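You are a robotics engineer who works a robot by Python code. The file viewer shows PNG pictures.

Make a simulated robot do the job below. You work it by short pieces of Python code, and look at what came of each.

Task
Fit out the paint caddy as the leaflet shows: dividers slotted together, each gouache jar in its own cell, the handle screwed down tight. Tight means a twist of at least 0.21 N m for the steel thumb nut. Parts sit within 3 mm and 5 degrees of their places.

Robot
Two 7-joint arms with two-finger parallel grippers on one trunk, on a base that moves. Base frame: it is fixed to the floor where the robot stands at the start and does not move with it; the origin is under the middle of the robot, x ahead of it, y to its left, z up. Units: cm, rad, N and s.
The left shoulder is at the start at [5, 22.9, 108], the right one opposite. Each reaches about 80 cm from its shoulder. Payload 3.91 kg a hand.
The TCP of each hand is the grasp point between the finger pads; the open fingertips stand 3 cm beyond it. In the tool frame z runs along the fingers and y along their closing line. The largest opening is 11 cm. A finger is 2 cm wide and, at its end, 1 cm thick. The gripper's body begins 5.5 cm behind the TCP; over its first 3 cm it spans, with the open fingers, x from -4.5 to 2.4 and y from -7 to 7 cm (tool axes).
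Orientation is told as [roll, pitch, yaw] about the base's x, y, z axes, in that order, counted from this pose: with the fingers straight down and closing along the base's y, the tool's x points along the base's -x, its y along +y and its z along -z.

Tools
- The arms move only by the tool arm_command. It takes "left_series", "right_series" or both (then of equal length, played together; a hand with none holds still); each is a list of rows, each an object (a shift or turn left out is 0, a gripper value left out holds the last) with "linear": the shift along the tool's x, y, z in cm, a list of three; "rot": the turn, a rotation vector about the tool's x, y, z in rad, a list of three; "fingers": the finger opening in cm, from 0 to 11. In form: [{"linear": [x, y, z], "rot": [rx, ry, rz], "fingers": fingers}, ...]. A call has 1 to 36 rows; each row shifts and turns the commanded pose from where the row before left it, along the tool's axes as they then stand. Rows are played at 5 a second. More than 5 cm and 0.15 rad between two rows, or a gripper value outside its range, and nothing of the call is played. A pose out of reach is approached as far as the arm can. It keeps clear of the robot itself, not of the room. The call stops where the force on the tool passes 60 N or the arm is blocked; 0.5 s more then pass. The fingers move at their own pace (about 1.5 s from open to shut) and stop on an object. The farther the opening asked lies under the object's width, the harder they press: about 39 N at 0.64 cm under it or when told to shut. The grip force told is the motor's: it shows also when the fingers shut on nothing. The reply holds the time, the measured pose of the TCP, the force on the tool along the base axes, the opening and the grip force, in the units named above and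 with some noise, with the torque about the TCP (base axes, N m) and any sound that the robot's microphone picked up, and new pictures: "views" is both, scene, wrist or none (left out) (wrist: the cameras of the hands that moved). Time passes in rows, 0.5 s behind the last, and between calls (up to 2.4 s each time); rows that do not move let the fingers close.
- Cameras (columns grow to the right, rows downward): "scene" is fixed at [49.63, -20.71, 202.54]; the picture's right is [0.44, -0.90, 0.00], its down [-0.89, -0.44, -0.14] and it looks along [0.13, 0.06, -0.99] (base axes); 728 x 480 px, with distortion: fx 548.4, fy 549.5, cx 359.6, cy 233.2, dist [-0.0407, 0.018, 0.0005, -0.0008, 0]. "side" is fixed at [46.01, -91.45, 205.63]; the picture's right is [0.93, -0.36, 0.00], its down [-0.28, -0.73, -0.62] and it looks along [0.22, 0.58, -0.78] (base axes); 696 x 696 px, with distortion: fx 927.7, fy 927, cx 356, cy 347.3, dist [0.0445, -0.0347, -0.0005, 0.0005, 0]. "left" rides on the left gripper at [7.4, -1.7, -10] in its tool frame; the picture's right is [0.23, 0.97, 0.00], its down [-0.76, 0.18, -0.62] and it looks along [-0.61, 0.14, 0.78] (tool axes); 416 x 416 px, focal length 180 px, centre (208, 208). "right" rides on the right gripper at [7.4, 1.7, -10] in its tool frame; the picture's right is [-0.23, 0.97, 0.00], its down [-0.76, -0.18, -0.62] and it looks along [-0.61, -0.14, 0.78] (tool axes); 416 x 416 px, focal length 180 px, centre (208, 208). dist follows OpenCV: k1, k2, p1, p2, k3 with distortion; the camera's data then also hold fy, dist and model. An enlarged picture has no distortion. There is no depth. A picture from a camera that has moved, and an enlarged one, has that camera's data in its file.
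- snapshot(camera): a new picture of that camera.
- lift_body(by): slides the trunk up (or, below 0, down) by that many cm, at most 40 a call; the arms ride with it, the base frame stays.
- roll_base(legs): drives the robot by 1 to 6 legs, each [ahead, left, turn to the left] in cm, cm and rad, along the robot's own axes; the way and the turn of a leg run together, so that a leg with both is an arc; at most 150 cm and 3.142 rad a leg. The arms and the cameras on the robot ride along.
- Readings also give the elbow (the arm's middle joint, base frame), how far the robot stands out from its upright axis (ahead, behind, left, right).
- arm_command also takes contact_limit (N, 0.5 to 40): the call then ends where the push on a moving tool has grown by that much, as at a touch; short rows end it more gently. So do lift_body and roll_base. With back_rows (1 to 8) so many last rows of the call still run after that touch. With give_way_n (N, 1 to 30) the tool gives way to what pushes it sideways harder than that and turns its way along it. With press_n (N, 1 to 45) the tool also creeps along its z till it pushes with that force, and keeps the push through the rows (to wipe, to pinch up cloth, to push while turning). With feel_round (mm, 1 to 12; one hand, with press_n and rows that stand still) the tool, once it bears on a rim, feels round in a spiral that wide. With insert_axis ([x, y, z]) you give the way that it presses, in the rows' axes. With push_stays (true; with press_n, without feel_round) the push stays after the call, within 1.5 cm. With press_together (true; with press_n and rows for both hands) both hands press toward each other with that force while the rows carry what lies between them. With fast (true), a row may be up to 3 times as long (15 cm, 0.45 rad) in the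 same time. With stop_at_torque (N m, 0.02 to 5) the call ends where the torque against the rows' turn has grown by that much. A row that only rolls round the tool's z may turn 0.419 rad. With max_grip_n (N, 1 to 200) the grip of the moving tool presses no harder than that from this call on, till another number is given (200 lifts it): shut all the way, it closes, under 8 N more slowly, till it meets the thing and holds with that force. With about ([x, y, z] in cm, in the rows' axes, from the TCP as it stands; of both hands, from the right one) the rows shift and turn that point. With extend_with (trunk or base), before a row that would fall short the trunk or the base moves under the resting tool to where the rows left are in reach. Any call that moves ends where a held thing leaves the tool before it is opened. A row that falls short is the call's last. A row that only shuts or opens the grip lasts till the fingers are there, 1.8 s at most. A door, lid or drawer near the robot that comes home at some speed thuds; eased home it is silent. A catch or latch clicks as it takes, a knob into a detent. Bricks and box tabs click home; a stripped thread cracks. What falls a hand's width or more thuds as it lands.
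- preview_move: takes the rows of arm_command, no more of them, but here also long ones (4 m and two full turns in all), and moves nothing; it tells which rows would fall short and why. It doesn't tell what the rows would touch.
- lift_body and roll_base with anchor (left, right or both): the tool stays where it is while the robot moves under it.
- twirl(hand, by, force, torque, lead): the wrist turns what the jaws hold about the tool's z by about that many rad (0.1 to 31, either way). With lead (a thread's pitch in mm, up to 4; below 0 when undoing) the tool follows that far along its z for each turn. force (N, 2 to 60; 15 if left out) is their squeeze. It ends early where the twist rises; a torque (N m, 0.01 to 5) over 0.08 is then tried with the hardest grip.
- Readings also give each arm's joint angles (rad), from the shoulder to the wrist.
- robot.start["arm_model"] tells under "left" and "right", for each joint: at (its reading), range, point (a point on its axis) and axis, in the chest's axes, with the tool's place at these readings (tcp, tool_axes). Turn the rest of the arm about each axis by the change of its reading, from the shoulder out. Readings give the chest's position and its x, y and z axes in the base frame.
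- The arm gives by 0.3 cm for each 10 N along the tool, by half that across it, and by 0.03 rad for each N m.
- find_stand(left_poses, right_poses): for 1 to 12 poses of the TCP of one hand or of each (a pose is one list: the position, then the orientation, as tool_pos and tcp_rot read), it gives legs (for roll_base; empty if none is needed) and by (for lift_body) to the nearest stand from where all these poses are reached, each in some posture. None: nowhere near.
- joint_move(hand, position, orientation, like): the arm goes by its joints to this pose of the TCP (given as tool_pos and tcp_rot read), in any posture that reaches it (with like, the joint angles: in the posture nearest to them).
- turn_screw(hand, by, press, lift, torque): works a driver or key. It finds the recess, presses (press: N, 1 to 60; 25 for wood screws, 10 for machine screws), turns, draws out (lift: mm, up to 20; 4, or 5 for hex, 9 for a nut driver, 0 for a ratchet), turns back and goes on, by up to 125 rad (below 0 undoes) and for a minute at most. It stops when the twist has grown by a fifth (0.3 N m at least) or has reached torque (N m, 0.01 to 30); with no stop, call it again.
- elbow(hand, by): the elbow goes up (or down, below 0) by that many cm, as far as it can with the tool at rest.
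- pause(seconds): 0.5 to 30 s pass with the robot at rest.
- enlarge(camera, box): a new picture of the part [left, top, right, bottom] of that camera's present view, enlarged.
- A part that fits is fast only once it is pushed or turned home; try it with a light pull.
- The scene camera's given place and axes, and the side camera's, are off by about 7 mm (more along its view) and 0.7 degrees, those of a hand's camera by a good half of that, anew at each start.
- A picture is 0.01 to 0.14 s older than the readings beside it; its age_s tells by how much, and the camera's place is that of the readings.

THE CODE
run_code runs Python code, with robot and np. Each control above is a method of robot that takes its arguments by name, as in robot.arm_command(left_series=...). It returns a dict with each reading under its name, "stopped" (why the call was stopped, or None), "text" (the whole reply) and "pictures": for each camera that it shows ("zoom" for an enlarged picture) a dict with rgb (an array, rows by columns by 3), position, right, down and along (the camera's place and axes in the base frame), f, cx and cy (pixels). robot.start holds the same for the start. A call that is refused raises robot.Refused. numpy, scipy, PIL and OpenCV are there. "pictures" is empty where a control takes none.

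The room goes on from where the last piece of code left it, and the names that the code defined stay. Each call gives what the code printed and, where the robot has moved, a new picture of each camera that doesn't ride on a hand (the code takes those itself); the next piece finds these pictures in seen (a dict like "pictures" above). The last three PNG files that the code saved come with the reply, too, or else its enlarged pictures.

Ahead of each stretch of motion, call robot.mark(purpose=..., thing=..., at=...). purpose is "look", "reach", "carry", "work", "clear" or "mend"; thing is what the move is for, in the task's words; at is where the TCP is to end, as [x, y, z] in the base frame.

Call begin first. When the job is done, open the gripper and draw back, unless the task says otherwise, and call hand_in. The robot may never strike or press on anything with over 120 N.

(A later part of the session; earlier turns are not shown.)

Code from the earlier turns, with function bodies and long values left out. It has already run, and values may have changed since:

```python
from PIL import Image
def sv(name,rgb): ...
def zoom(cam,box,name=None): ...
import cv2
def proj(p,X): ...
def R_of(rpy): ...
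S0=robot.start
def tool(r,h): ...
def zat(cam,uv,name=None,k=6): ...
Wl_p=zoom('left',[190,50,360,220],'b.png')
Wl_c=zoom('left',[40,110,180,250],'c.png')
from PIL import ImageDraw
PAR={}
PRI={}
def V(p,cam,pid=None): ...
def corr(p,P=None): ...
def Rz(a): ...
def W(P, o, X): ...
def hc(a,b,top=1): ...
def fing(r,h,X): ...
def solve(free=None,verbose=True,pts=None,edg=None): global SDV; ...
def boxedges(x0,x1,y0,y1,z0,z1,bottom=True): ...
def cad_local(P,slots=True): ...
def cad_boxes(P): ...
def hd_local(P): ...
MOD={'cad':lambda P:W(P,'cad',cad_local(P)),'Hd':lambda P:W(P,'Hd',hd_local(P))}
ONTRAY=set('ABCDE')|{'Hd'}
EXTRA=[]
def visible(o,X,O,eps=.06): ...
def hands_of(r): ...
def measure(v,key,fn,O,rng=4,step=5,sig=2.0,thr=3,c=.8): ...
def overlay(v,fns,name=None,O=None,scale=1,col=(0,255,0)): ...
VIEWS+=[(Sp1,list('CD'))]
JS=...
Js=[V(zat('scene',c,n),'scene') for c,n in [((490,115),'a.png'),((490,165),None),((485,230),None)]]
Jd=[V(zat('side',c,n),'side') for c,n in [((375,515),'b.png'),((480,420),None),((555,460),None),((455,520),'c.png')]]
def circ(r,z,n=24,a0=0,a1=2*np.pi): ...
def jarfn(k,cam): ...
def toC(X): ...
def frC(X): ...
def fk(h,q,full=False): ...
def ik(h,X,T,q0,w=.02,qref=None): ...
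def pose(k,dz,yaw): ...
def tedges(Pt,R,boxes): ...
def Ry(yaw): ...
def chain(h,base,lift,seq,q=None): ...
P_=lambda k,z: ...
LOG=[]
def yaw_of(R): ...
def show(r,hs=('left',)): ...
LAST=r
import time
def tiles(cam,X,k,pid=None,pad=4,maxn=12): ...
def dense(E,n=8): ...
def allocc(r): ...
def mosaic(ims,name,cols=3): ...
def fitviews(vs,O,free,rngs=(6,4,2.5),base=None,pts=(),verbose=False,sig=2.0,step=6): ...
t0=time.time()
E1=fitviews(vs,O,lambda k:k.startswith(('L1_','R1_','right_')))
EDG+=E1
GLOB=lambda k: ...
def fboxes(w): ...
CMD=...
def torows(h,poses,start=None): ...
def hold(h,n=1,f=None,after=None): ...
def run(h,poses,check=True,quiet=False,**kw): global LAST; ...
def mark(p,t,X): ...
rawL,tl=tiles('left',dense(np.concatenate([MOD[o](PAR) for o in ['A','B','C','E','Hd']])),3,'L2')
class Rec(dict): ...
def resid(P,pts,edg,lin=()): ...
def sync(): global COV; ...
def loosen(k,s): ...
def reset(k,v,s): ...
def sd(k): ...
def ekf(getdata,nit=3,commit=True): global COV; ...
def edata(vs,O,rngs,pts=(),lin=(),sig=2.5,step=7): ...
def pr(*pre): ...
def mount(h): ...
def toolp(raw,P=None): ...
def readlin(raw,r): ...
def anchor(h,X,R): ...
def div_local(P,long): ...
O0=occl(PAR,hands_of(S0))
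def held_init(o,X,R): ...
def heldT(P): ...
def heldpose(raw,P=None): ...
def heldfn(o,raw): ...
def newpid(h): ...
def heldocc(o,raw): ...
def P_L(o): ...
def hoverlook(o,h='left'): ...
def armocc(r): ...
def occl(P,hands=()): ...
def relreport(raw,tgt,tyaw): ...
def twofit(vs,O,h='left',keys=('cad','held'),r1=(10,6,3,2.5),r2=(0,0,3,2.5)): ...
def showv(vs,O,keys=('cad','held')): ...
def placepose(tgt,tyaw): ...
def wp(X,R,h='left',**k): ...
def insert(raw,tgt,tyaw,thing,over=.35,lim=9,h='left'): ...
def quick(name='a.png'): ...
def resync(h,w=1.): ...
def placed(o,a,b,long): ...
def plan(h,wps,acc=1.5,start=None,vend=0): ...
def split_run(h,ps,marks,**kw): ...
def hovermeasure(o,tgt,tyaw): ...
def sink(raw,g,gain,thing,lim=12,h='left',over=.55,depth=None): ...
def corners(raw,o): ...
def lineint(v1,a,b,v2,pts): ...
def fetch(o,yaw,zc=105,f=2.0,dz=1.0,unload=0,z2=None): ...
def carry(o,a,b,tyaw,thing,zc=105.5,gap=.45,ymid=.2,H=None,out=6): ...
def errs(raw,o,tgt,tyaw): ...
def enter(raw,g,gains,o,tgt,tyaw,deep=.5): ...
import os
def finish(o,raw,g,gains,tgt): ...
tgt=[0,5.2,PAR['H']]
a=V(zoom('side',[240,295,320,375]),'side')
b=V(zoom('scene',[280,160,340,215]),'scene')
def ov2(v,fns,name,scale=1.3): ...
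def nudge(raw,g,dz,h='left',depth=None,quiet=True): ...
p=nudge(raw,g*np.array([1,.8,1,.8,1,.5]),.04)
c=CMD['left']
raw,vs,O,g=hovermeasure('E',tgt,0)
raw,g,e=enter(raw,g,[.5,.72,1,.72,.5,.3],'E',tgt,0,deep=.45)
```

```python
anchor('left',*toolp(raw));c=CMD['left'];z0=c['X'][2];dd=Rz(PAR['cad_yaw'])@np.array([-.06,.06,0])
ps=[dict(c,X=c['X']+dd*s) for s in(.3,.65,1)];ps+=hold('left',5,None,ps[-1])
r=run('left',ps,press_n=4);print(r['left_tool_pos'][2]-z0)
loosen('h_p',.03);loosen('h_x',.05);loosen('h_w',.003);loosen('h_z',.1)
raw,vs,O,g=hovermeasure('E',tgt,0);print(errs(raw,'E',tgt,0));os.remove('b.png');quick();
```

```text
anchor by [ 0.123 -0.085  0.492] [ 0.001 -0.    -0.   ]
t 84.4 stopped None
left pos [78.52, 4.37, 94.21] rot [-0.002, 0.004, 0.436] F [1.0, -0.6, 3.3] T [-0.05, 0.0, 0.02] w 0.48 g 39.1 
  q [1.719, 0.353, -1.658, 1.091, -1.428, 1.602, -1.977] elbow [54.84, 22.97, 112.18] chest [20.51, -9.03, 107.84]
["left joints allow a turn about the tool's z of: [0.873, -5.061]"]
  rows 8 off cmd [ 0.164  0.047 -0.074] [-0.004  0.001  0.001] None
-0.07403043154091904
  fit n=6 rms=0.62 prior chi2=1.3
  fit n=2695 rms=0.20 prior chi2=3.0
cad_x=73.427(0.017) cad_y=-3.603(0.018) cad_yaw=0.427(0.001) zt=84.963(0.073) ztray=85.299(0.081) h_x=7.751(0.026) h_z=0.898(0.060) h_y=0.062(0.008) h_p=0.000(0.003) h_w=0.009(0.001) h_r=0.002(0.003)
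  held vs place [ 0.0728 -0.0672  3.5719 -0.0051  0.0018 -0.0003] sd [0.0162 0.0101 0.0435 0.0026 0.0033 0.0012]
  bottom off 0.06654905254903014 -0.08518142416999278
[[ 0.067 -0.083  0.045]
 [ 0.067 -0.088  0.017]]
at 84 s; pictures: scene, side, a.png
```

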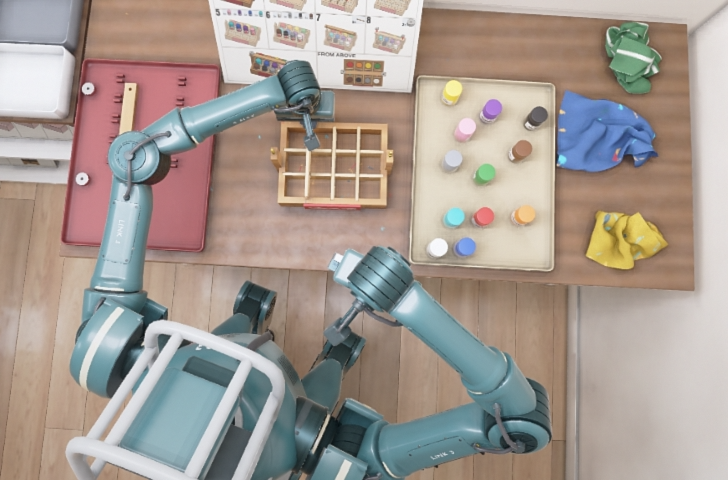

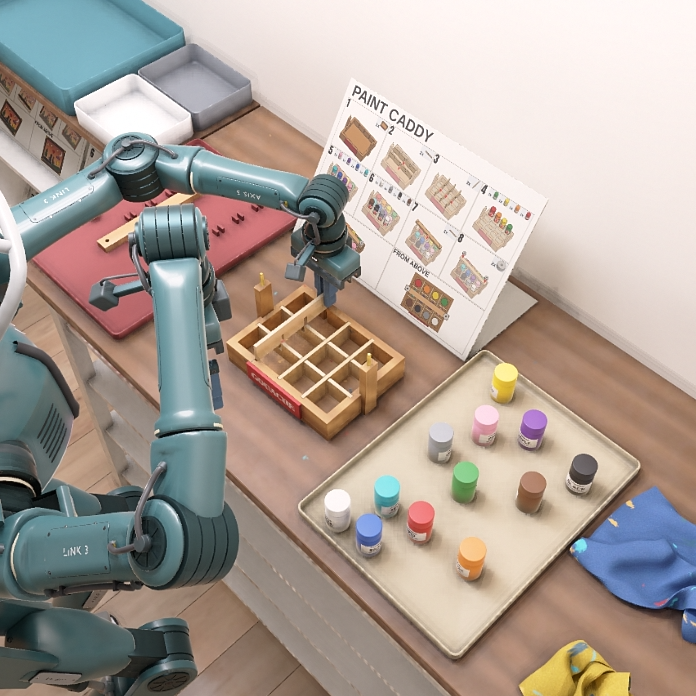

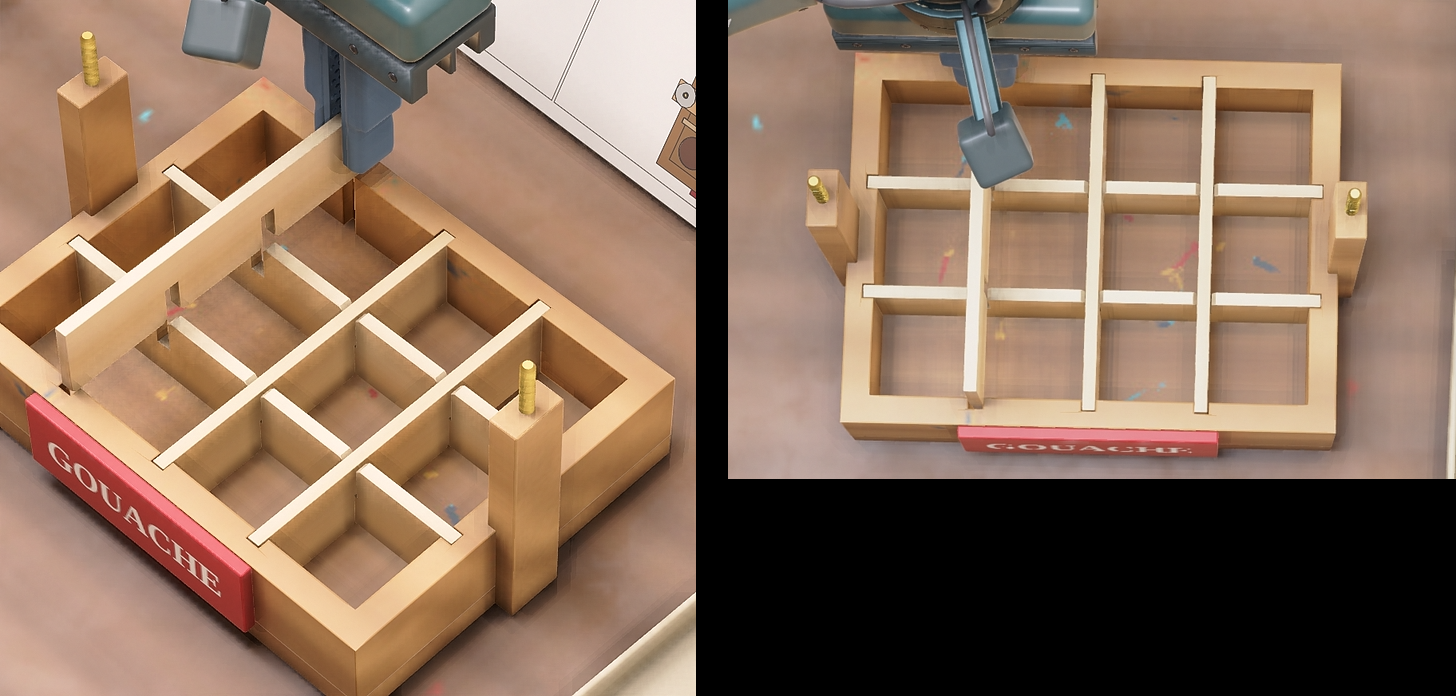

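```python
anchor('left',*toolp(raw));c=CMD['left'];z0=c['X'][2];dd=Rz(PAR['cad_yaw'])@np.array([-.05,.085,0])
ps=[dict(c,X=c['X']+dd*s) for s in(.35,.7,1)];ps+=hold('left',5,None,ps[-1])
r=run('left',ps,press_n=3);print(r['left_tool_pos'][2]-z0)
loosen('h_p',.03);loosen('h_x',.05);loosen('h_w',.003);loosen('h_z',.1)
raw,vs,O,g=hovermeasure('E',tgt,0);print(errs(raw,'E',tgt,0));os.remove('b.png');quick();
```

```text
anchor by [ 0.067 -0.008 -0.005] [-0.004 -0.001  0.   ]
t 86.5 stopped None
left pos [78.36, 4.38, 93.58] rot [0.002, 0.001, 0.436] F [0.1, 0.2, 0.9] T [0.02, -0.03, 0.0] w 0.48 g 38.7 
  q [1.71, 0.358, -1.663, 1.103, -1.435, 1.593, -1.97] elbow [54.76, 22.98, 111.85] chest [20.53, -9.01, 107.84]
["left joints allow a turn about the tool's z of: [0.873, -5.061]"]
  rows 8 off cmd [ 0.018  0.008 -0.699] [0.005 0.002 0.001] None
-0.6988109367861028
  fit n=6 rms=0.62 prior chi2=1.3
  fit n=2607 rms=0.20 prior chi2=4.0
cad_x=73.424(0.017) cad_y=-3.599(0.018) cad_yaw=0.426(0.001) zt=84.960(0.073) ztray=85.297(0.080) h_x=7.736(0.026) h_z=0.884(0.060) h_y=0.063(0.008) h_p=-0.000(0.003) h_w=0.010(0.001) h_r=0.002(0.002)
  held vs place [ 0.0059  0.0431  2.9226 -0.0011  0.0003 -0.0011] sd [0.0159 0.0099 0.0434 0.0026 0.0034 0.0012]
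  bottom off 0.004767694391819001 0.03918905167443875
[[ 0.005  0.048 -0.616]
 [ 0.005  0.031 -0.621]]
at 86 s; pictures: scene, side, a.png
```

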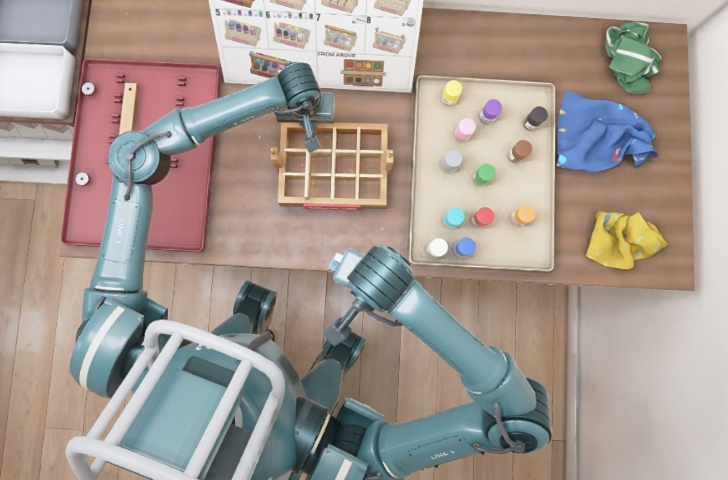

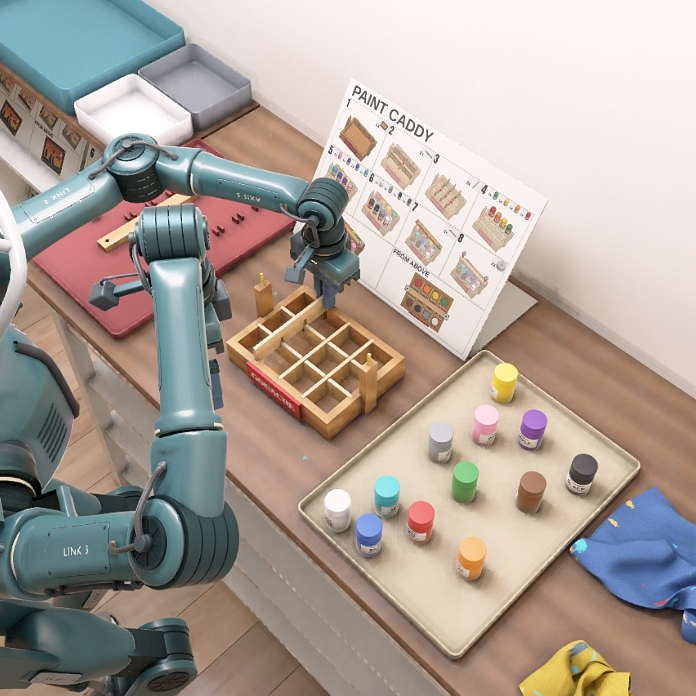

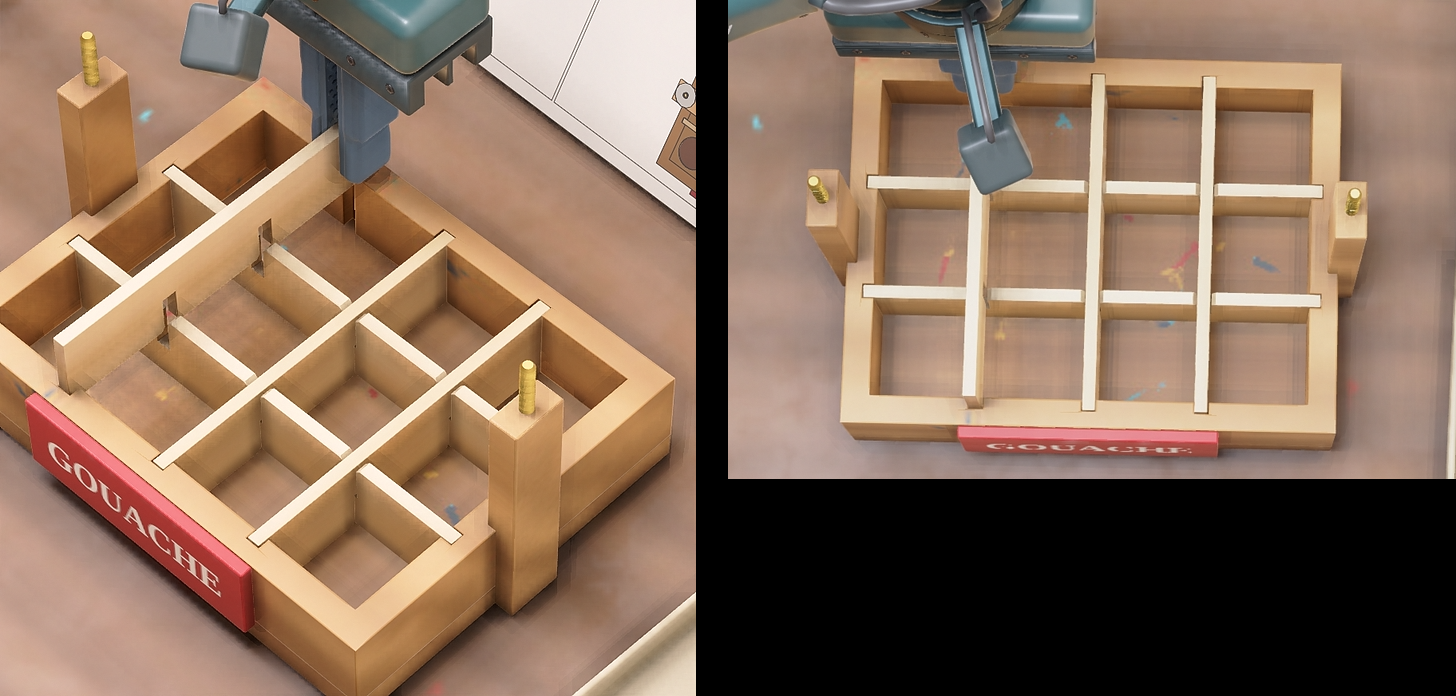

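```python
anchor('left',*toolp(raw));c=CMD['left'];dd=Rz(PAR['cad_yaw'])@np.array([0,-.01,0])
ps=[dict(c,X=c['X']+dd-[0,0,z]) for z in(.2,.45,.65)]
r=run('left',ps,contact_limit=5,quiet=True);print(r['left_force'])
if not r['stopped']:
    mark('clear','short divider',CMD['left']['X']);r=run('left',hold('left',1,2.0))
quick();
```

```text
anchor by [-0.038  0.007 -0.656] [ 0.004  0.001 -0.   ]
  rows 3 off cmd [0.011 0.09  0.117] [0.001 0.001 0.001] None
[-0.1, -0.4, 0.1]
t 88.0 stopped None
left pos [78.32, 4.47, 93.09] rot [0.002, 0.001, 0.436] F [0.2, -0.1, -0.7] T [-0.03, 0.01, 0.02] w 1.96 g 0.0 
  q [1.7, 0.358, -1.667, 1.105, -1.44, 1.583, -1.97] elbow [54.84, 23.09, 111.52] chest [20.53, -9.01, 107.84]
["left joints allow a turn about the tool's z of: [1.047, -5.061]"]
  rows 1 off cmd [0.011 0.1   0.117] [0.001 0.001 0.001] None
at 88 s; pictures: scene, side, a.png
```

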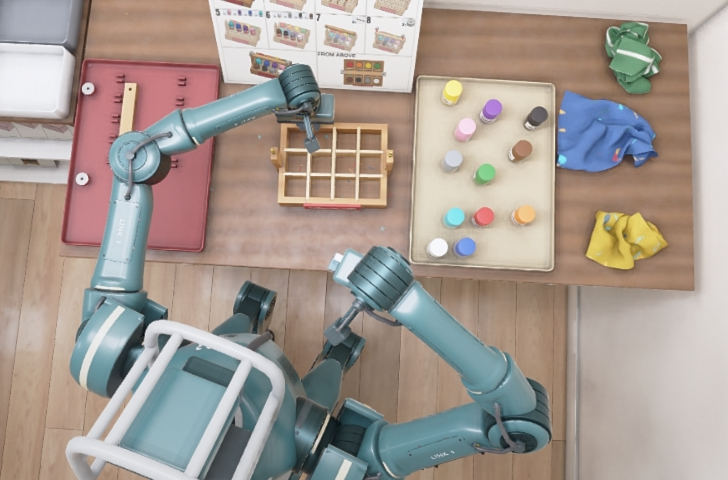

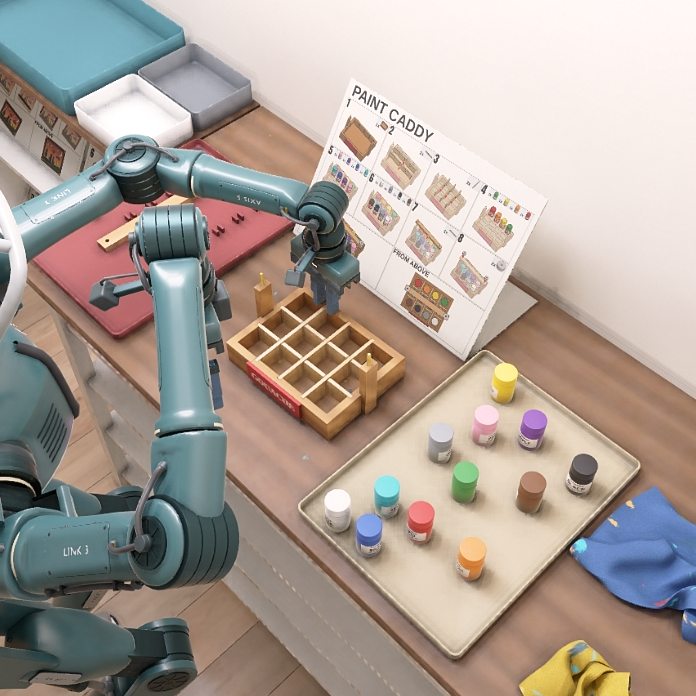

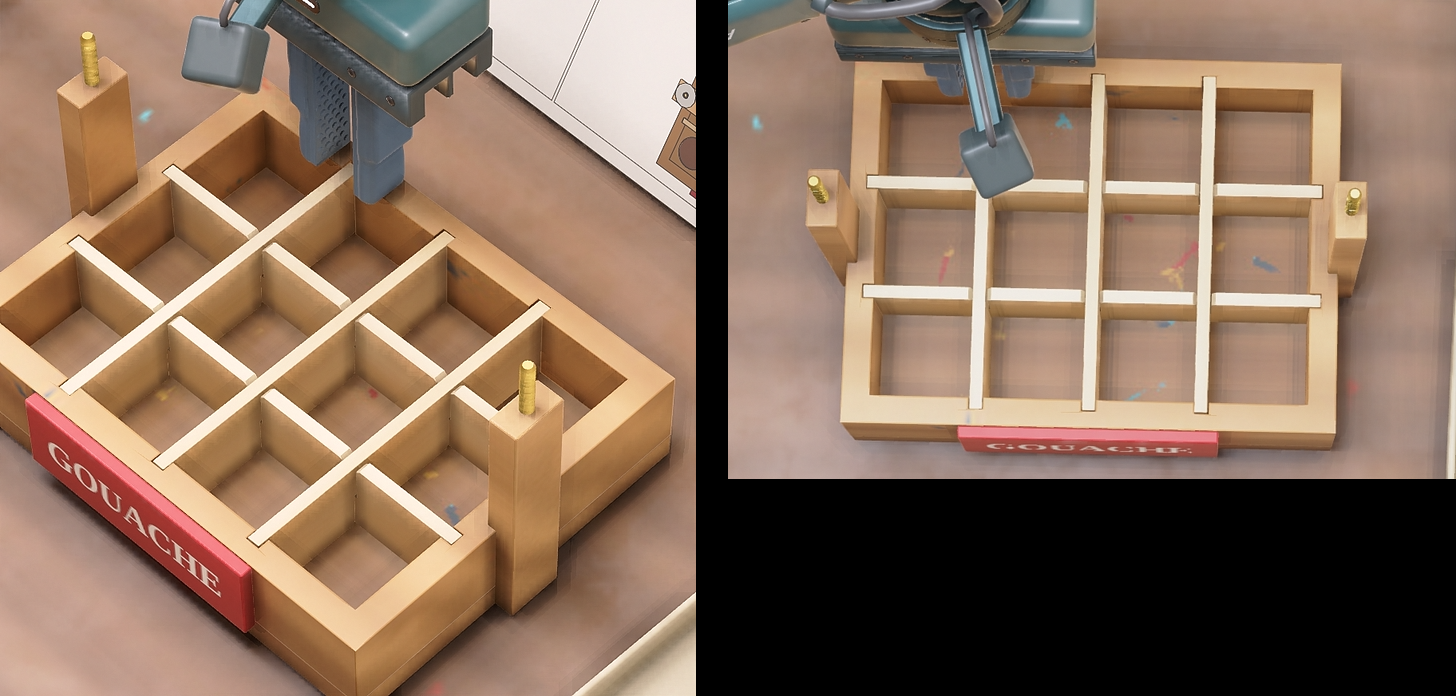

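```python
placed('E',0,5.2,False)
pr('left_','scene','side')
for k in list(PAR):
    if k[1]=='x' and k[0] in 'LR' or k.startswith('h_'): del PAR[k]
PRI['cad_yaw']=(.437,.001);PRI['cad_x']=(73.49,.04);PRI['cad_y']=(-3.645,.04);PRI['zt']=(84.99,.06)
for k in('nc','nw','nd'): PRI[k]=(PAR[k],.02)
EX=list(EXTRA);EXTRA.clear();ONTRAY.update('ABCDE');EDG=[]
O0=occl(PAR,hands_of(S0));old=[(v,os_,O0) for v,os_ in VIEWS]
for e in E1:
    if not any(e['v'] is o[0] for o in old): old.append((e['v'],['cad']+(list('ABCD')+['Hd'] if e['v']['cam']=='left' else []),None))
r1=LOG[0][2];old+=[(v,['A','B','E','Hd'],occl(PAR,hands_of(r1))) for v in tl]
EDG=[e for e in E1 if e['key'] in('cad','Hd')]
for v,os_,O in old:
    if O is None: continue
    for o in os_:
        if v['cam']=='left' and v is not Wl_c and v is not Wl_p and False: continue
        e=measure(v,o,MOD[o],O,rng=5 if v['cam']=='left' else 3,thr=4,step=8)
        if e: EDG.append(e)
EXTRA.extend(EX);ONTRAY.difference_update('ABCDE')
O=allocc(LAST)
rawL,tlx=tiles('left',dense(MOD['cad'](PAR)),2.8,'L3');Fd2=V(zat('side',(322,285)),'side');Fs2=V(zat('scene',(305,115)),'scene')
EDG+=[e for e in [measure(v,'cad',MOD['cad'],O,rng=8,thr=4,step=8,c=2) for v in tlx] if e]
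t0=time.time();rr=solve(free=GLOB);print(time.time()-t0)
mosaic([ov2(v,[tedges(*tool(LAST,'left'),fboxes(LAST['left_width']))],None,1) for v in (Fd2,Fs2)],'a.png')
```

```text
scene_t0=-0.407(0.066) scene_r0=-0.014(0.001) scene_t1=0.810(0.072) scene_r1=0.009(0.001) scene_t2=-0.458(0.121) scene_r2=0.012(0.001) side_t0=-1.772(0.064) side_r0=-0.001(0.000) side_t1=0.152(0.051) side_r1=0.017(0.000) side_t2=-0.391(0.149) side_r2=0.009(0.001) left_t0=0.123(0.010) left_r0=-0.003(0.000) left_t1=0.141(0.038) left_r1=-0.008(0.000) left_t2=-0.132(0.049) left_r2=0.020(0.001)
Traceback (most recent call last):
  File "code65", line 5, in <module>
    if k[1]=='x' and k[0] in 'LR' or k.startswith('h_'): del PAR[k]
       ~^^^
IndexError: string index out of range
at 88 s; pictures: none, as the robot has not moved
```

```python
for k in list(PAR):
    if k.startswith(('Lx','Rx','h_')): del PAR[k]
PRI['cad_yaw']=(.437,.001);PRI['cad_x']=(73.49,.04);PRI['cad_y']=(-3.645,.04);PRI['zt']=(84.99,.06)
for k in('nc','nw','nd'): PRI[k]=(PAR[k],.02)
solve(free=GLOB,edg=[e for e in E1 if e['key'] in('cad','Hd')]+[e for e in EDG if e['key'] in('cad','Hd') and not any(e is f for f in E1)],verbose=False)
EX=list(EXTRA);EXTRA.clear();ONTRAY.update('ABCDE')
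O0=occl(PAR,hands_of(S0));old=[(v,os_,O0) for v,os_ in VIEWS]+[(v,['A','B','E','Hd'],occl(PAR,hands_of(LOG[0][2]))) for v in tl]
EDG=[e for e in E1 if e['key'] in('cad','Hd')]
for v,os_,O in old:
    for o in os_:
        e=measure(v,o,MOD[o],O,rng=4 if v['cam']=='left' else 3,thr=4,step=8)
        if e: EDG.append(e)
EXTRA.extend(EX);ONTRAY.difference_update('ABCDE')
O=allocc(LAST)
rawL,tlx=tiles('left',dense(MOD['cad'](PAR)),2.8,'L3');Fd2=V(zat('side',(322,285)),'side');Fs2=V(zat('scene',(305,115)),'scene')
E3=fitviews([(v,['cad']) for v in tlx],O,lambda k:k.startswith('L3_'),rngs=(9,5,3));EDG+=E3
t0=time.time();rr=solve(free=GLOB);print(time.time()-t0)
mosaic([ov2(v,[tedges(*tool(LAST,'left'),fboxes(LAST['left_width']))],None,1) for v in (Fd2,Fs2)],'a.png')
mosaic([overlay(v,[MOD['cad']],None,O) for v in tlx[:6]],'b.png')
```

```text
cost 193.8 n 5179
scene_t0=0.181(0.156) scene_r0=-0.019(0.002) scene_t1=0.208(0.174) scene_r1=0.006(0.001) scene_t2=-0.778(0.178) scene_r2=-0.000(0.001) side_t0=-0.383(0.125) side_r0=-0.002(0.001) side_t1=-0.065(0.100) side_r1=0.008(0.001) side_t2=-0.644(0.213) side_r2=0.000(0.001) left_t0=-0.008(0.060) left_r0=-0.001(0.001) left_t1=0.255(0.069) left_r1=-0.001(0.001) left_t2=-0.195(0.076) left_r2=0.012(0.001) right_t0=0.203(0.169) right_r0=0.005(0.003) right_t1=-0.099(0.171) right_r1=0.001(0.003) right_t2=-0.311(0.178) right_r2=-0.000(0.002) cad_x=73.487(0.036) cad_y=-3.631(0.037) cad_yaw=0.438(0.001) zt=85.009(0.055) ztray=85.372(0.089) La=8.813(0.013) Lb=11.417(0.017) H=4.878(0.038) t=1.305(0.004) hf=1.300(0.076) pit=5.207(0.009) sw=0.681(0.009) sd=0.534(0.009) pw=1.335(0.013) pa=1.277(0.004) Hp=11.361(0.041) Hs=13.977(0.055) dh=3.519(0.051) dt=0.593(0.005) dL=10.598(0.017) dS=7.988(0.015) hL=12.998(0.023) hw=1.296(0.006) hh=1.305(0.041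) hole=11.620(0.018) nh=1.511(0.203) A_x=62.386(0.049) A_y=32.255(0.063) A_yaw=0.405(0.001) B_x=57.876(0.047) B_y=25.524(0.056) B_yaw=0.396(0.001) C_x=69.770(0.046) C_y=26.836(0.057) C_yaw=0.428(0.001) D_x=76.562(0.055) D_y=40.595(0.075) D_yaw=-1.174(0.001) E_x=44.803(0.057) E_y=30.891(0.067) E_yaw=-1.334(0.001) Hd_x=58.457(0.056) Hd_y=40.446(0.083) Hd_yaw=0.407(0.001) N1_x=65.070(0.086) N1_y=53.580(0.242) N1_yaw=-0.000(0.100) N2_x=46.674(0.076) N2_y=44.392(0.235) N2_yaw=-0.000(0.100) L0_t0=0.032(0.057) L0_r0=-0.000(0.001) L0_t1=0.015(0.059) L0_r1=0.000(0.001) L0_t2=0.033(0.054) L0_r2=0.001(0.001) R0_t0=0.000(0.080) R0_r0=0.000(0.001) R0_t1=-0.000(0.080) R0_r1=-0.000(0.002) R0_t2=-0.000(0.080) R0_r2=0.000(0.001) L1_t0=-0.044(0.049) L1_r0=0.001(0.001) L1_t1=-0.076(0.056) L1_r1=0.000(0.001) L1_t2=0.051(0.048) L1_r2=0.000(0.001) R1_t0=0.017(0.078) R1_r0=0.001(0.001) R1_t1=-0.008(0.078) R1_r1=0.000(0.001) R1_t2=-0.008(0.079) R1_r2=-0.000(0.001) L2_t0=0.130(0.050) L2_r0=-0.000(0.001) L2_t1=0.035(0.051) L2_r1=0.001(0.001) L2_t2=-0.032(0.053) L2_r2=0.000(0.001) nc=0.534(0.013) L3_t0=-0.118(0.050) L3_r0=-0.000(0.001) L3_t1=0.046(0.051) L3_r1=-0.001(0.001) L3_t2=-0.057(0.051) L3_r2=0.000(0.001)
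24.06199049949646
at 88 s; pictures: a.png, b.png
```

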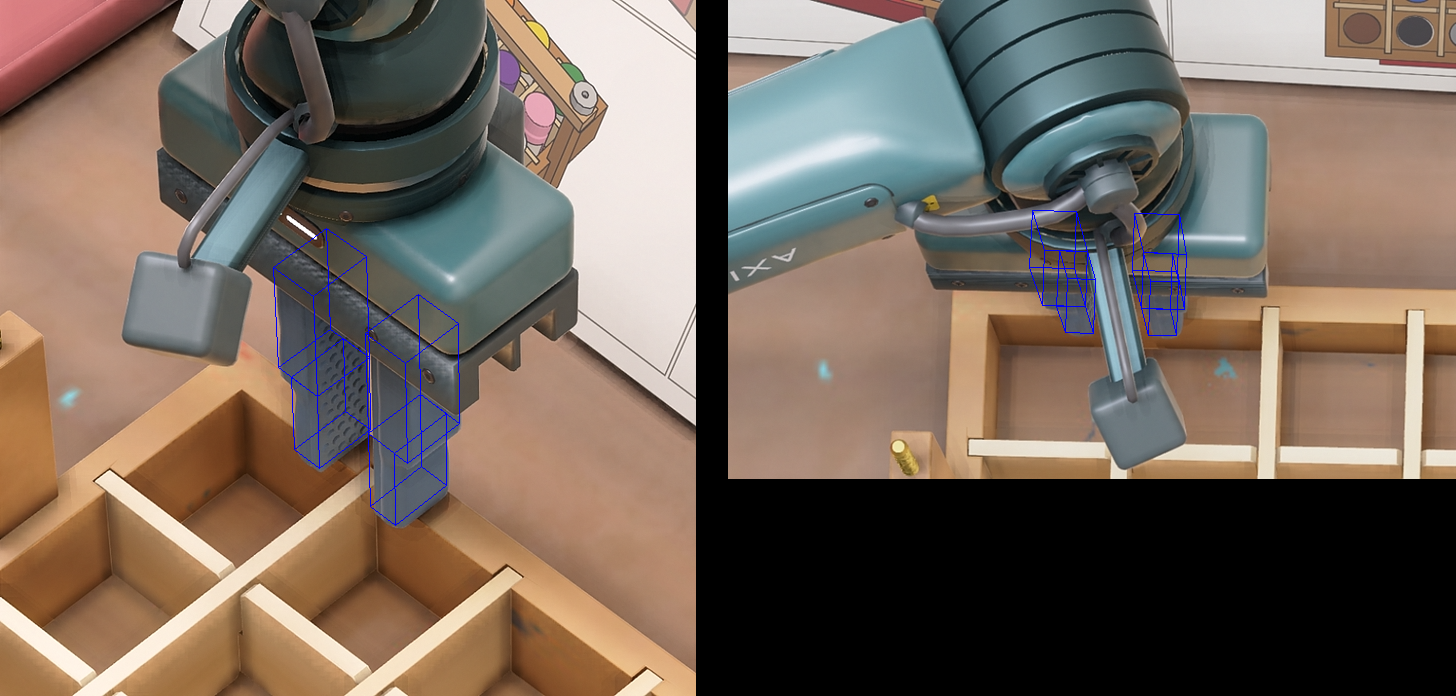

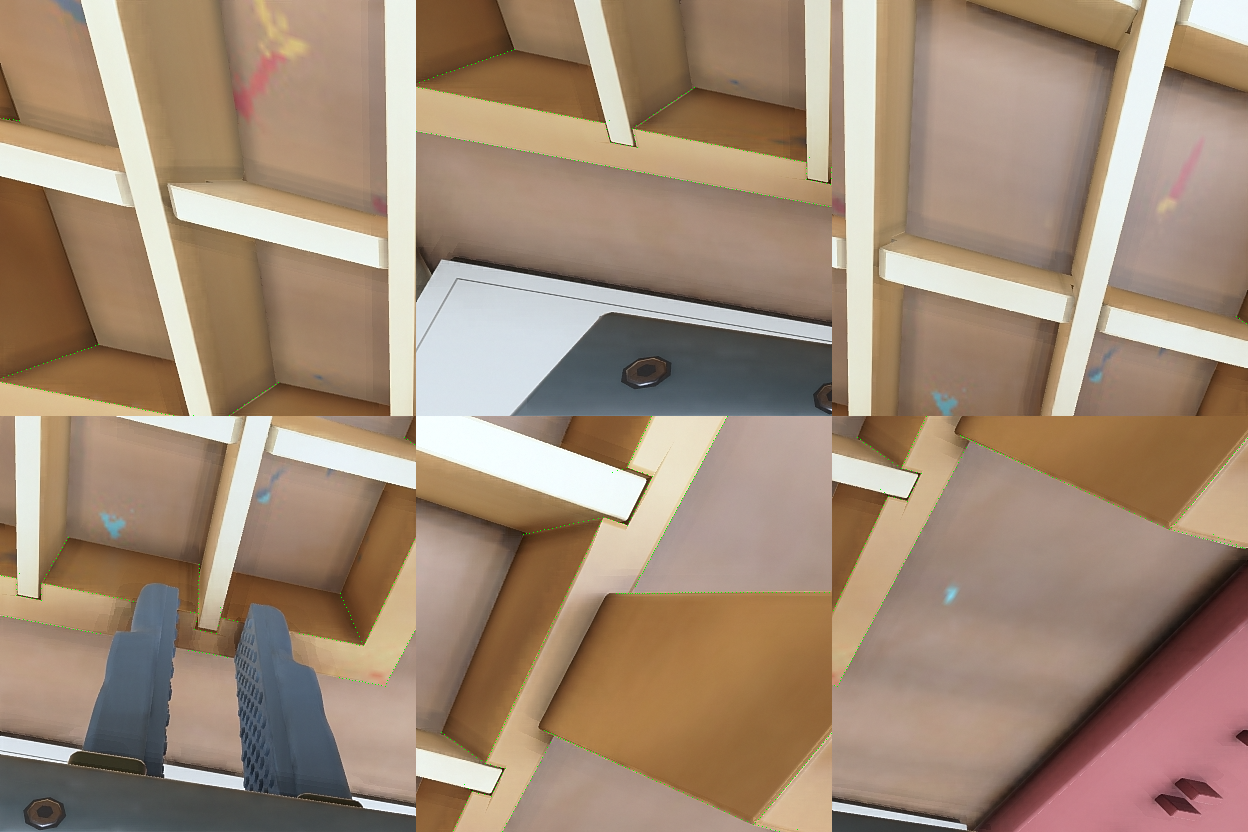

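```python
for it,rng in enumerate([9,5,3]):
    JE=[]
    for v in Js+Jd:
        for k in JS:
            e=measure(v,k+v['cam'],jarfn(k,v['position']),[],rng=rng,thr=3,c=[4,2,1][it])
            if e: JE.append(e)
    solve(free=lambda k:k.split('_')[0] in JS and not k.endswith('yaw') or k in('jr','jh'),pts=[],edg=JE,verbose=it==2)
cy=PAR['cad_yaw'];B2=frC([-45.7,5.9,0]);print(B2)
CELL={k:((1-i//4)*PAR['pit'],(1.5-i%4)*PAR['pit']) for i,k in enumerate('red orange yellow green teal blue purple pink brown black grey white'.split())}
ORDER='green yellow orange red pink purple blue teal white grey black brown'.split()
seq=[]
for k in ORDER: seq+=[(k,W(PAR,k,[0,0,7.5]),cy-.785),('  up',W(PAR,k,[0,0,15]),cy-.785),('  cell',frC([*CELL[k],8.8]),cy-.785)]
chain('right',(B2[0],B2[1],cy),0,seq);
```

```text
cost 9.6 n 933
yellow_x=99.263(0.013) yellow_y=-19.577(0.013) purple_x=99.262(0.012) purple_y=-29.004(0.010) black_x=102.257(0.012) black_y=-38.456(0.011) pink_x=92.918(0.013) pink_y=-25.704(0.012) brown_x=93.948(0.010) brown_y=-38.420(0.009) grey_x=85.298(0.012) grey_y=-26.071(0.012) green_x=85.758(0.009) green_y=-33.541(0.010) teal_x=74.343(0.010) teal_y=-31.628(0.011) red_x=77.198(0.009) red_y=-37.128(0.009) orange_x=81.443(0.010) orange_y=-44.682(0.010) white_x=67.001(0.011) white_y=-31.221(0.011) blue_x=69.709(0.010) blue_y=-36.366(0.010) jr=1.822(0.004) jh=5.999(0.015)
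[ 29.596 -17.661  85.009]
green    err 0.00 q [ 1.83  1.22 -1.77  1.75 -1.48  1.6  -1.84] elbow [ 67. -57. 111.] reach 42.2
  up     err 0.01 q [ 1.95  1.18 -1.7   1.69 -1.4   1.78 -1.84] elbow [ 67. -56. 113.] reach 43.5
  cell   err 0.00 q [ 1.78  0.54 -1.72  1.52 -1.39  1.54 -1.4 ] elbow [ 74. -38. 113.] reach 47.1
yellow   err 0.00 q [ 1.7   0.52 -1.74  0.77 -1.42  1.58 -2.11] elbow [ 75. -37. 111.] reach 58.0
  up     err 0.01 q [ 1.82  0.47 -1.73  0.66 -1.4   1.72 -2.16] elbow [ 74. -35. 115.] reach 59.0
  cell   err 0.00 q [ 1.77  0.4  -1.71  1.45 -1.38  1.53 -1.33] elbow [ 74. -33. 114.] reach 48.3
orange   err 0.00 q [ 1.89  1.58 -1.77  1.9  -1.53  1.69 -2.04] elbow [ 58. -64. 108.] reach 38.7
  up     err 0.01 q [ 2.01  1.53 -1.65  1.84 -1.45  1.91 -2.02] elbow [ 60. -63. 109.] reach 40.2
  cell   err 0.00 q [ 1.76  0.25 -1.71  1.35 -1.37  1.53 -1.28] elbow [ 73. -29. 114.] reach 50.1
red      err 0.00 q [ 1.89  1.49 -1.77  2.11 -1.49  1.66 -1.73] elbow [ 61. -62. 109.] reach 33.6
  up     err 0.01 q [ 2.02  1.43 -1.66  2.04 -1.35  1.85 -1.72] elbow [ 62. -61. 111.] reach 35.2
  cell   err 0.00 q [ 1.76  0.1  -1.71  1.21 -1.35  1.53 -1.26] elbow [ 72. -24. 114.] reach 52.4
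pink     err 0.00 q [ 1.78  0.87 -1.78  1.34 -1.43  1.56 -1.91] elbow [ 72. -48. 112.] reach 50.4
  up     err 0.01 q [ 1.9   0.84 -1.74  1.27 -1.39  1.71 -1.93] elbow [ 72. -47. 115.] reach 51.5
  cell   err 0.00 q [ 1.82  0.63 -1.74  1.76 -1.38  1.51 -1.25] elbow [ 74. -41. 114.] reach 42.0
purple   err 0.00 q [ 1.74  0.77 -1.78  0.95 -1.42  1.57 -2.18] elbow [ 74. -45. 112.] reach 56.0
  up     err 0.01 q [ 1.86  0.72 -1.76  0.87 -1.41  1.72 -2.22] elbow [ 73. -43. 115.] reach 57.0
  cell   err 0.00 q [ 1.81  0.48 -1.73  1.69 -1.36  1.5  -1.17] elbow [ 74. -36. 115.] reach 43.4
blue     err 0.00 q [ 1.95  1.6  -1.78  2.39 -1.46  1.69 -1.56] elbow [ 58. -64. 108.] reach 26.2
  up     err 0.01 q [ 2.09  1.53 -1.64  2.31 -1.24  1.88 -1.52] elbow [ 60. -63. 110.] reach 28.2
  cell   err 0.00 q [ 1.81  0.33 -1.73  1.6  -1.34  1.48 -1.11] elbow [ 74. -31. 115.] reach 45.4
teal     err 0.00 q [ 1.92  1.35 -1.82  2.21 -1.45  1.61 -1.51] elbow [ 64. -60. 111.] reach 31.1
  up     err 0.01 q [ 2.06  1.31 -1.71  2.14 -1.28  1.78 -1.51] elbow [ 64. -59. 112.] reach 32.9
  cell   err 0.00 q [ 1.82  0.17 -1.74  1.47 -1.31  1.47 -1.08] elbow [ 72. -26. 115.] reach 47.9
white    err 0.00 q [ 1.99  1.41 -1.84  2.47 -1.42  1.61 -1.3 ] elbow [ 63. -61. 110.] reach 24.0
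  up     err 0.01 q [ 2.15  1.36 -1.7   2.38 -1.17  1.78 -1.29] elbow [ 63. -60. 112.] reach 26.3
  cell   err 0.00 q [ 1.9   0.7  -1.8   1.97 -1.35  1.46 -1.12] elbow [ 73. -43. 116.] reach 37.0
grey     err 0.00 q [ 1.88  1.02 -1.86  1.72 -1.42  1.52 -1.69] elbow [ 70. -52. 113.] reach 42.9
  up     err 0.01 q [ 2.    0.99 -1.8   1.66 -1.33  1.69 -1.7 ] elbow [ 70. -52. 115.] reach 44.2
  cell   err 0.00 q [ 1.89  0.53 -1.79  1.91 -1.32  1.43 -1.03] elbow [ 74. -38. 116.] reach 38.6
black    err 0.01 q [ 1.76  0.81 -1.87  0.71 -1.37  1.56 -2.48] elbow [ 73. -46. 112.] reach 58.6
  up     err 0.01 q [ 1.88  0.75 -1.86  0.59 -1.38  1.71 -2.53] elbow [ 73. -44. 115.] reach 59.5
  cell   err 0.01 q [ 1.9   0.37 -1.79  1.81 -1.3   1.41 -0.97] elbow [ 73. -33. 117.] reach 40.8
brown    err 0.00 q [ 1.89  1.12 -1.92  1.34 -1.42  1.55 -2.16] elbow [ 69. -55. 112.] reach 50.3
  up     err 0.01 q [ 2.02  1.08 -1.87  1.27 -1.4   1.72 -2.18] elbow [ 69. -54. 115.] reach 51.4
  cell   err 0.00 q [ 1.89  0.2  -1.78  1.69 -1.27  1.4  -0.93] elbow [ 72. -28. 117.] reach 43.6
at 88 s; pictures: none, as the robot has not moved
```

```python
resync('left');X0=CMD['left']['X'];park=np.array([62.2,26.2,106.])
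mark('clear','short divider',park)
ps=plan('left',[dict(X=[X0[0],X0[1],105],r=5,tilt=(0,0)),dict(X=park,yaw=.36,f=4.6)])
r=run('left',ps,quiet=True)
def legto(x,y,th):
    c=np.array(LAST['chest position'][:2]);h=np.arctan2(LAST['chest axes'][0][1],LAST['chest axes'][0][0]);d=th-h
    v=(Rz(-(h+d/2))[:2,:2]@(np.array([x,y])-c))/np.sinc(d/2/np.pi);return [float(v[0]),float(v[1]),float(d)]
leg=legto(B2[0],B2[1],cy);print(leg)
mark('reach','gouache jar',W(PAR,'green',[0,0,7.5]))
r=robot.roll_base(legs=[leg]);LAST=r;show(r,['left','right']);print(r['chest axes'],r['robot x, y, heading'],toC(r['chest position']))
quick();
```

```text
anchor by [-0.07   0.131  0.014] [0.001 0.    0.001]
  rows 13 off cmd [ 0.03 -0.09  0.06] [-0.     0.001 -0.002] None
[7.073135099707496, -10.432278621551356, 0.4313956631457154]
t 96.8 stopped stopped in leg 1: the robot was blocked (the scanner: something stands in the base's way); the commanded pose is now the measured one
left pos [55.12, 30.77, 106.03] rot [-0.001, 0.001, 0.693] F [-0.5, 0.6, 0.6] T [-0.03, 0.0, 0.02] w 4.57 g 0.1 
  q [1.963, 1.136, -1.52, 1.733, -1.326, 1.943, -2.14] elbow [28.01, 37.0, 113.9] chest [27.18, -15.99, 107.99]
right pos [62.3, -18.03, 120.58] rot [0.002, 0.0, 0.337] F [-0.2, -0.1, -0.3] T [0.01, -0.01, 0.0] w 11.0 g 0.1 
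  q [2.286, 0.606, -1.386, 1.709, -0.84, 2.011, -1.808] elbow [63.53, -44.81, 125.75] chest [27.18, -15.99, 107.99]
['stops so far: 1', "stopped in leg 1: the robot was blocked (the scanner: something stands in the base's way); the commanded pose is now the measured one"]
[[0.9432, 0.3322, 0.0], [-0.3322, 0.9432, 0.0], [0.0, 0.0, 1.0]] [27.23, -15.83, 0.336] [-47.18    8.438  22.981]
at 97 s; pictures: scene, side, a.png
```

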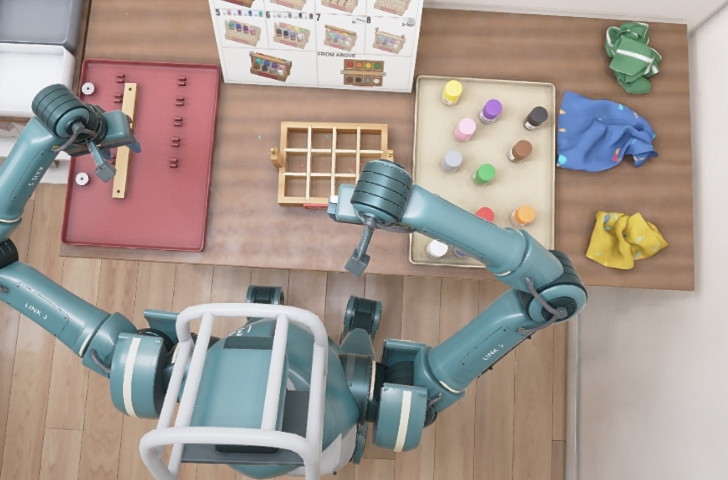

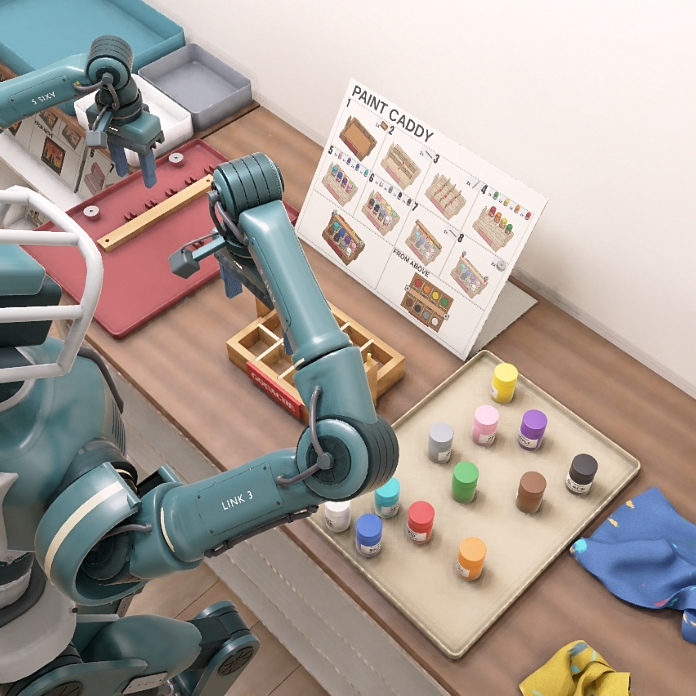

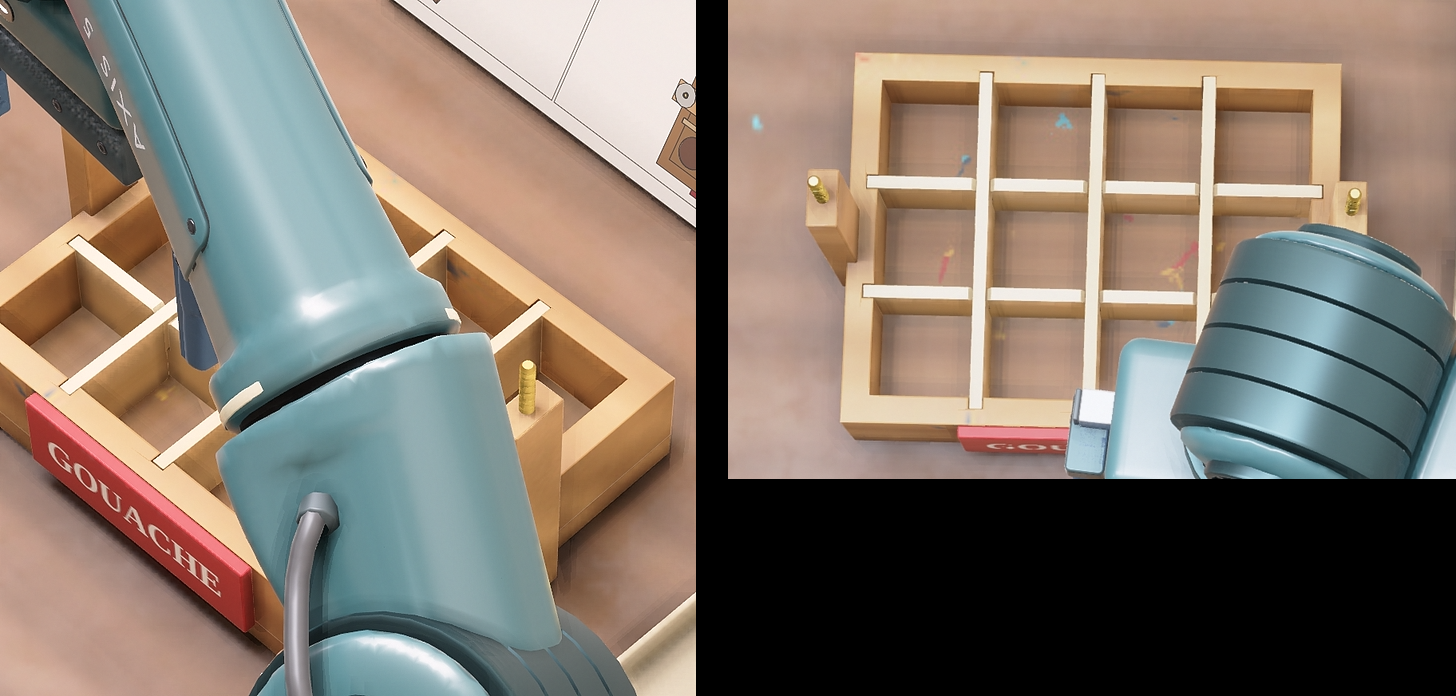

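```python
for h in('left','right'):
    CMD[h].pop('yaw',None);Pt,R=tool(LAST,h);CMD[h].update(X=Pt,R=R,yaw=yaw_of(R));resync(h)
YAWJ={k:cy-.785 for k in JS};YAWJ['teal']=YAWJ['pink']=cy-.905
TILT={k:0. for k in JS};TILT.update(yellow=-.27,black=-.27,purple=-.17)
GD=1.5
def jgrasp(k):
    R=R_of([0,TILT[k],YAWJ[k]]);return W(PAR,k,[0,0,PAR['jh']-GD/2])-R@np.array([0,0,3-GD/2]),R
c=np.array(LAST['chest position']);Rb=np.array(LAST['chest axes']).T;q=np.array(LAST['right_joint angles'])
for k in ORDER:
    X,R=jgrasp(k);out=[]
    for dz in(0,4):
        q,e=ik('right',Rb.T@(X+[0,0,dz]-c),Rb.T@R,q);p=fk('right',q,True)[2];out.append((round(e,2),round(np.linalg.norm(p[5]-p[1]),1),round(q[6],2)))
    print(k,np.array(out).ravel())
def jfetch(k,first=False):
    X0=CMD['right']['X'];XG,R=jgrasp(k);zt=PAR['zt'];t=(0,TILT[k]);d=(XG-X0)*[1,1,0];L=np.linalg.norm(d);d/=L
    w=[] if first else [dict(X=X0+[0,0,2.5],v=3,r=1),dict(X=[X0[0],X0[1],zt+19.3],r=3.5)]
    w+=[dict(X=np.array([XG[0],XG[1],zt+(18 if first else 17)])-d*1.5,yaw=YAWJ[k],tilt=t,f=5.4,r=5),dict(X=XG+[0,0,2.8],v=3.5,r=1),dict(X=XG,v=1.5)]
    ps=plan('right',w);return ps+hold('right',1,None,ps[-1]),XG
ps,XG=jfetch('green',True);print([tuple(map(float,toC(p['X']).round(1)))+(p['f'],) for p in ps])
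mark('reach','green gouache jar',XG)
r=run('right',ps+hold('right',1,0.,ps[-1]),max_grip_n=16)
rawg=V(robot.snapshot(camera='right')['pictures']['right'],'right');sv('a.png',cv2.resize(rawg['rgb'],(832,832)));sv('b.png',zoom('right',[140,90,280,230])['rgb'])
```

```text
anchor by [ 0.021  0.03  -0.028] [-0.001  0.    -0.001]
  anchor by [0.146 0.008 0.015] [-0.001 -0.     0.002]
green [ 0.   46.5  -1.96  0.   47.   -1.96]
yellow [ 0.   57.5  -2.04  0.   57.9  -2.07]
orange [ 0.   43.   -2.12  0.   43.6  -2.12]
red [ 0.   37.9  -1.84  0.   38.5  -1.83]
pink [ 0.01 54.5  -1.95  0.   54.9  -1.96]
purple [ 0.01 57.1  -2.21  0.   57.5  -2.23]
blue [ 0.   30.5  -1.66  0.   31.2  -1.65]
teal [ 0.   35.3  -1.51  0.   36.   -1.51]
white [ 0.01 28.2  -1.44  0.   29.   -1.44]
grey [ 0.   47.   -1.82  0.   47.5  -1.82]
black [ 0.   57.5  -2.37  0.   57.9  -2.4 ]
brown [ 0.   54.6  -2.3   0.   55.1  -2.31]
[(-15.7, -9.0, 35.1, 5.4), (-14.7, -10.7, 33.8, 5.4), (-13.1, -13.3, 31.7, 5.4), (-11.3, -16.3, 29.4, 5.4), (-9.4, -19.3, 27.1, 5.4), (-7.6, -22.3, 24.7, 5.4), (-5.8, -25.3, 22.4, 5.4), (-4.2, -28.0, 20.3, 5.4), (-2.9, -30.2, 17.9, 5.4), (-2.0, -31.5, 14.9, 5.4), (-1.7, -32.1, 11.9, 5.4), (-1.6, -32.3, 9.9, 5.4), (-1.6, -32.3, 8.5, 5.4), (-1.6, -32.3, 7.9, 5.4), (-1.6, -32.3, 7.9, 5.4)]
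t 101.2 stopped None
right pos [85.76, -33.51, 93.02] rot [-0.002, 0.003, -0.348] F [1.2, 0.2, 0.9] T [-0.01, 0.01, 0.01] w 3.51 g 13.4 
  q [1.936, 1.012, -1.958, 1.543, -1.377, 1.504, -1.967] elbow [63.98, -54.37, 113.74] chest [27.09, -16.14, 107.89]
["right joints allow a turn about the tool's z of: [5.061, -1.047]", 'stops so far: 1']
  rows 16 off cmd [0.002 0.031 0.149] [-0.001  0.004 -0.001] None
at 101 s; pictures: scene, side, a.png, b.png
```

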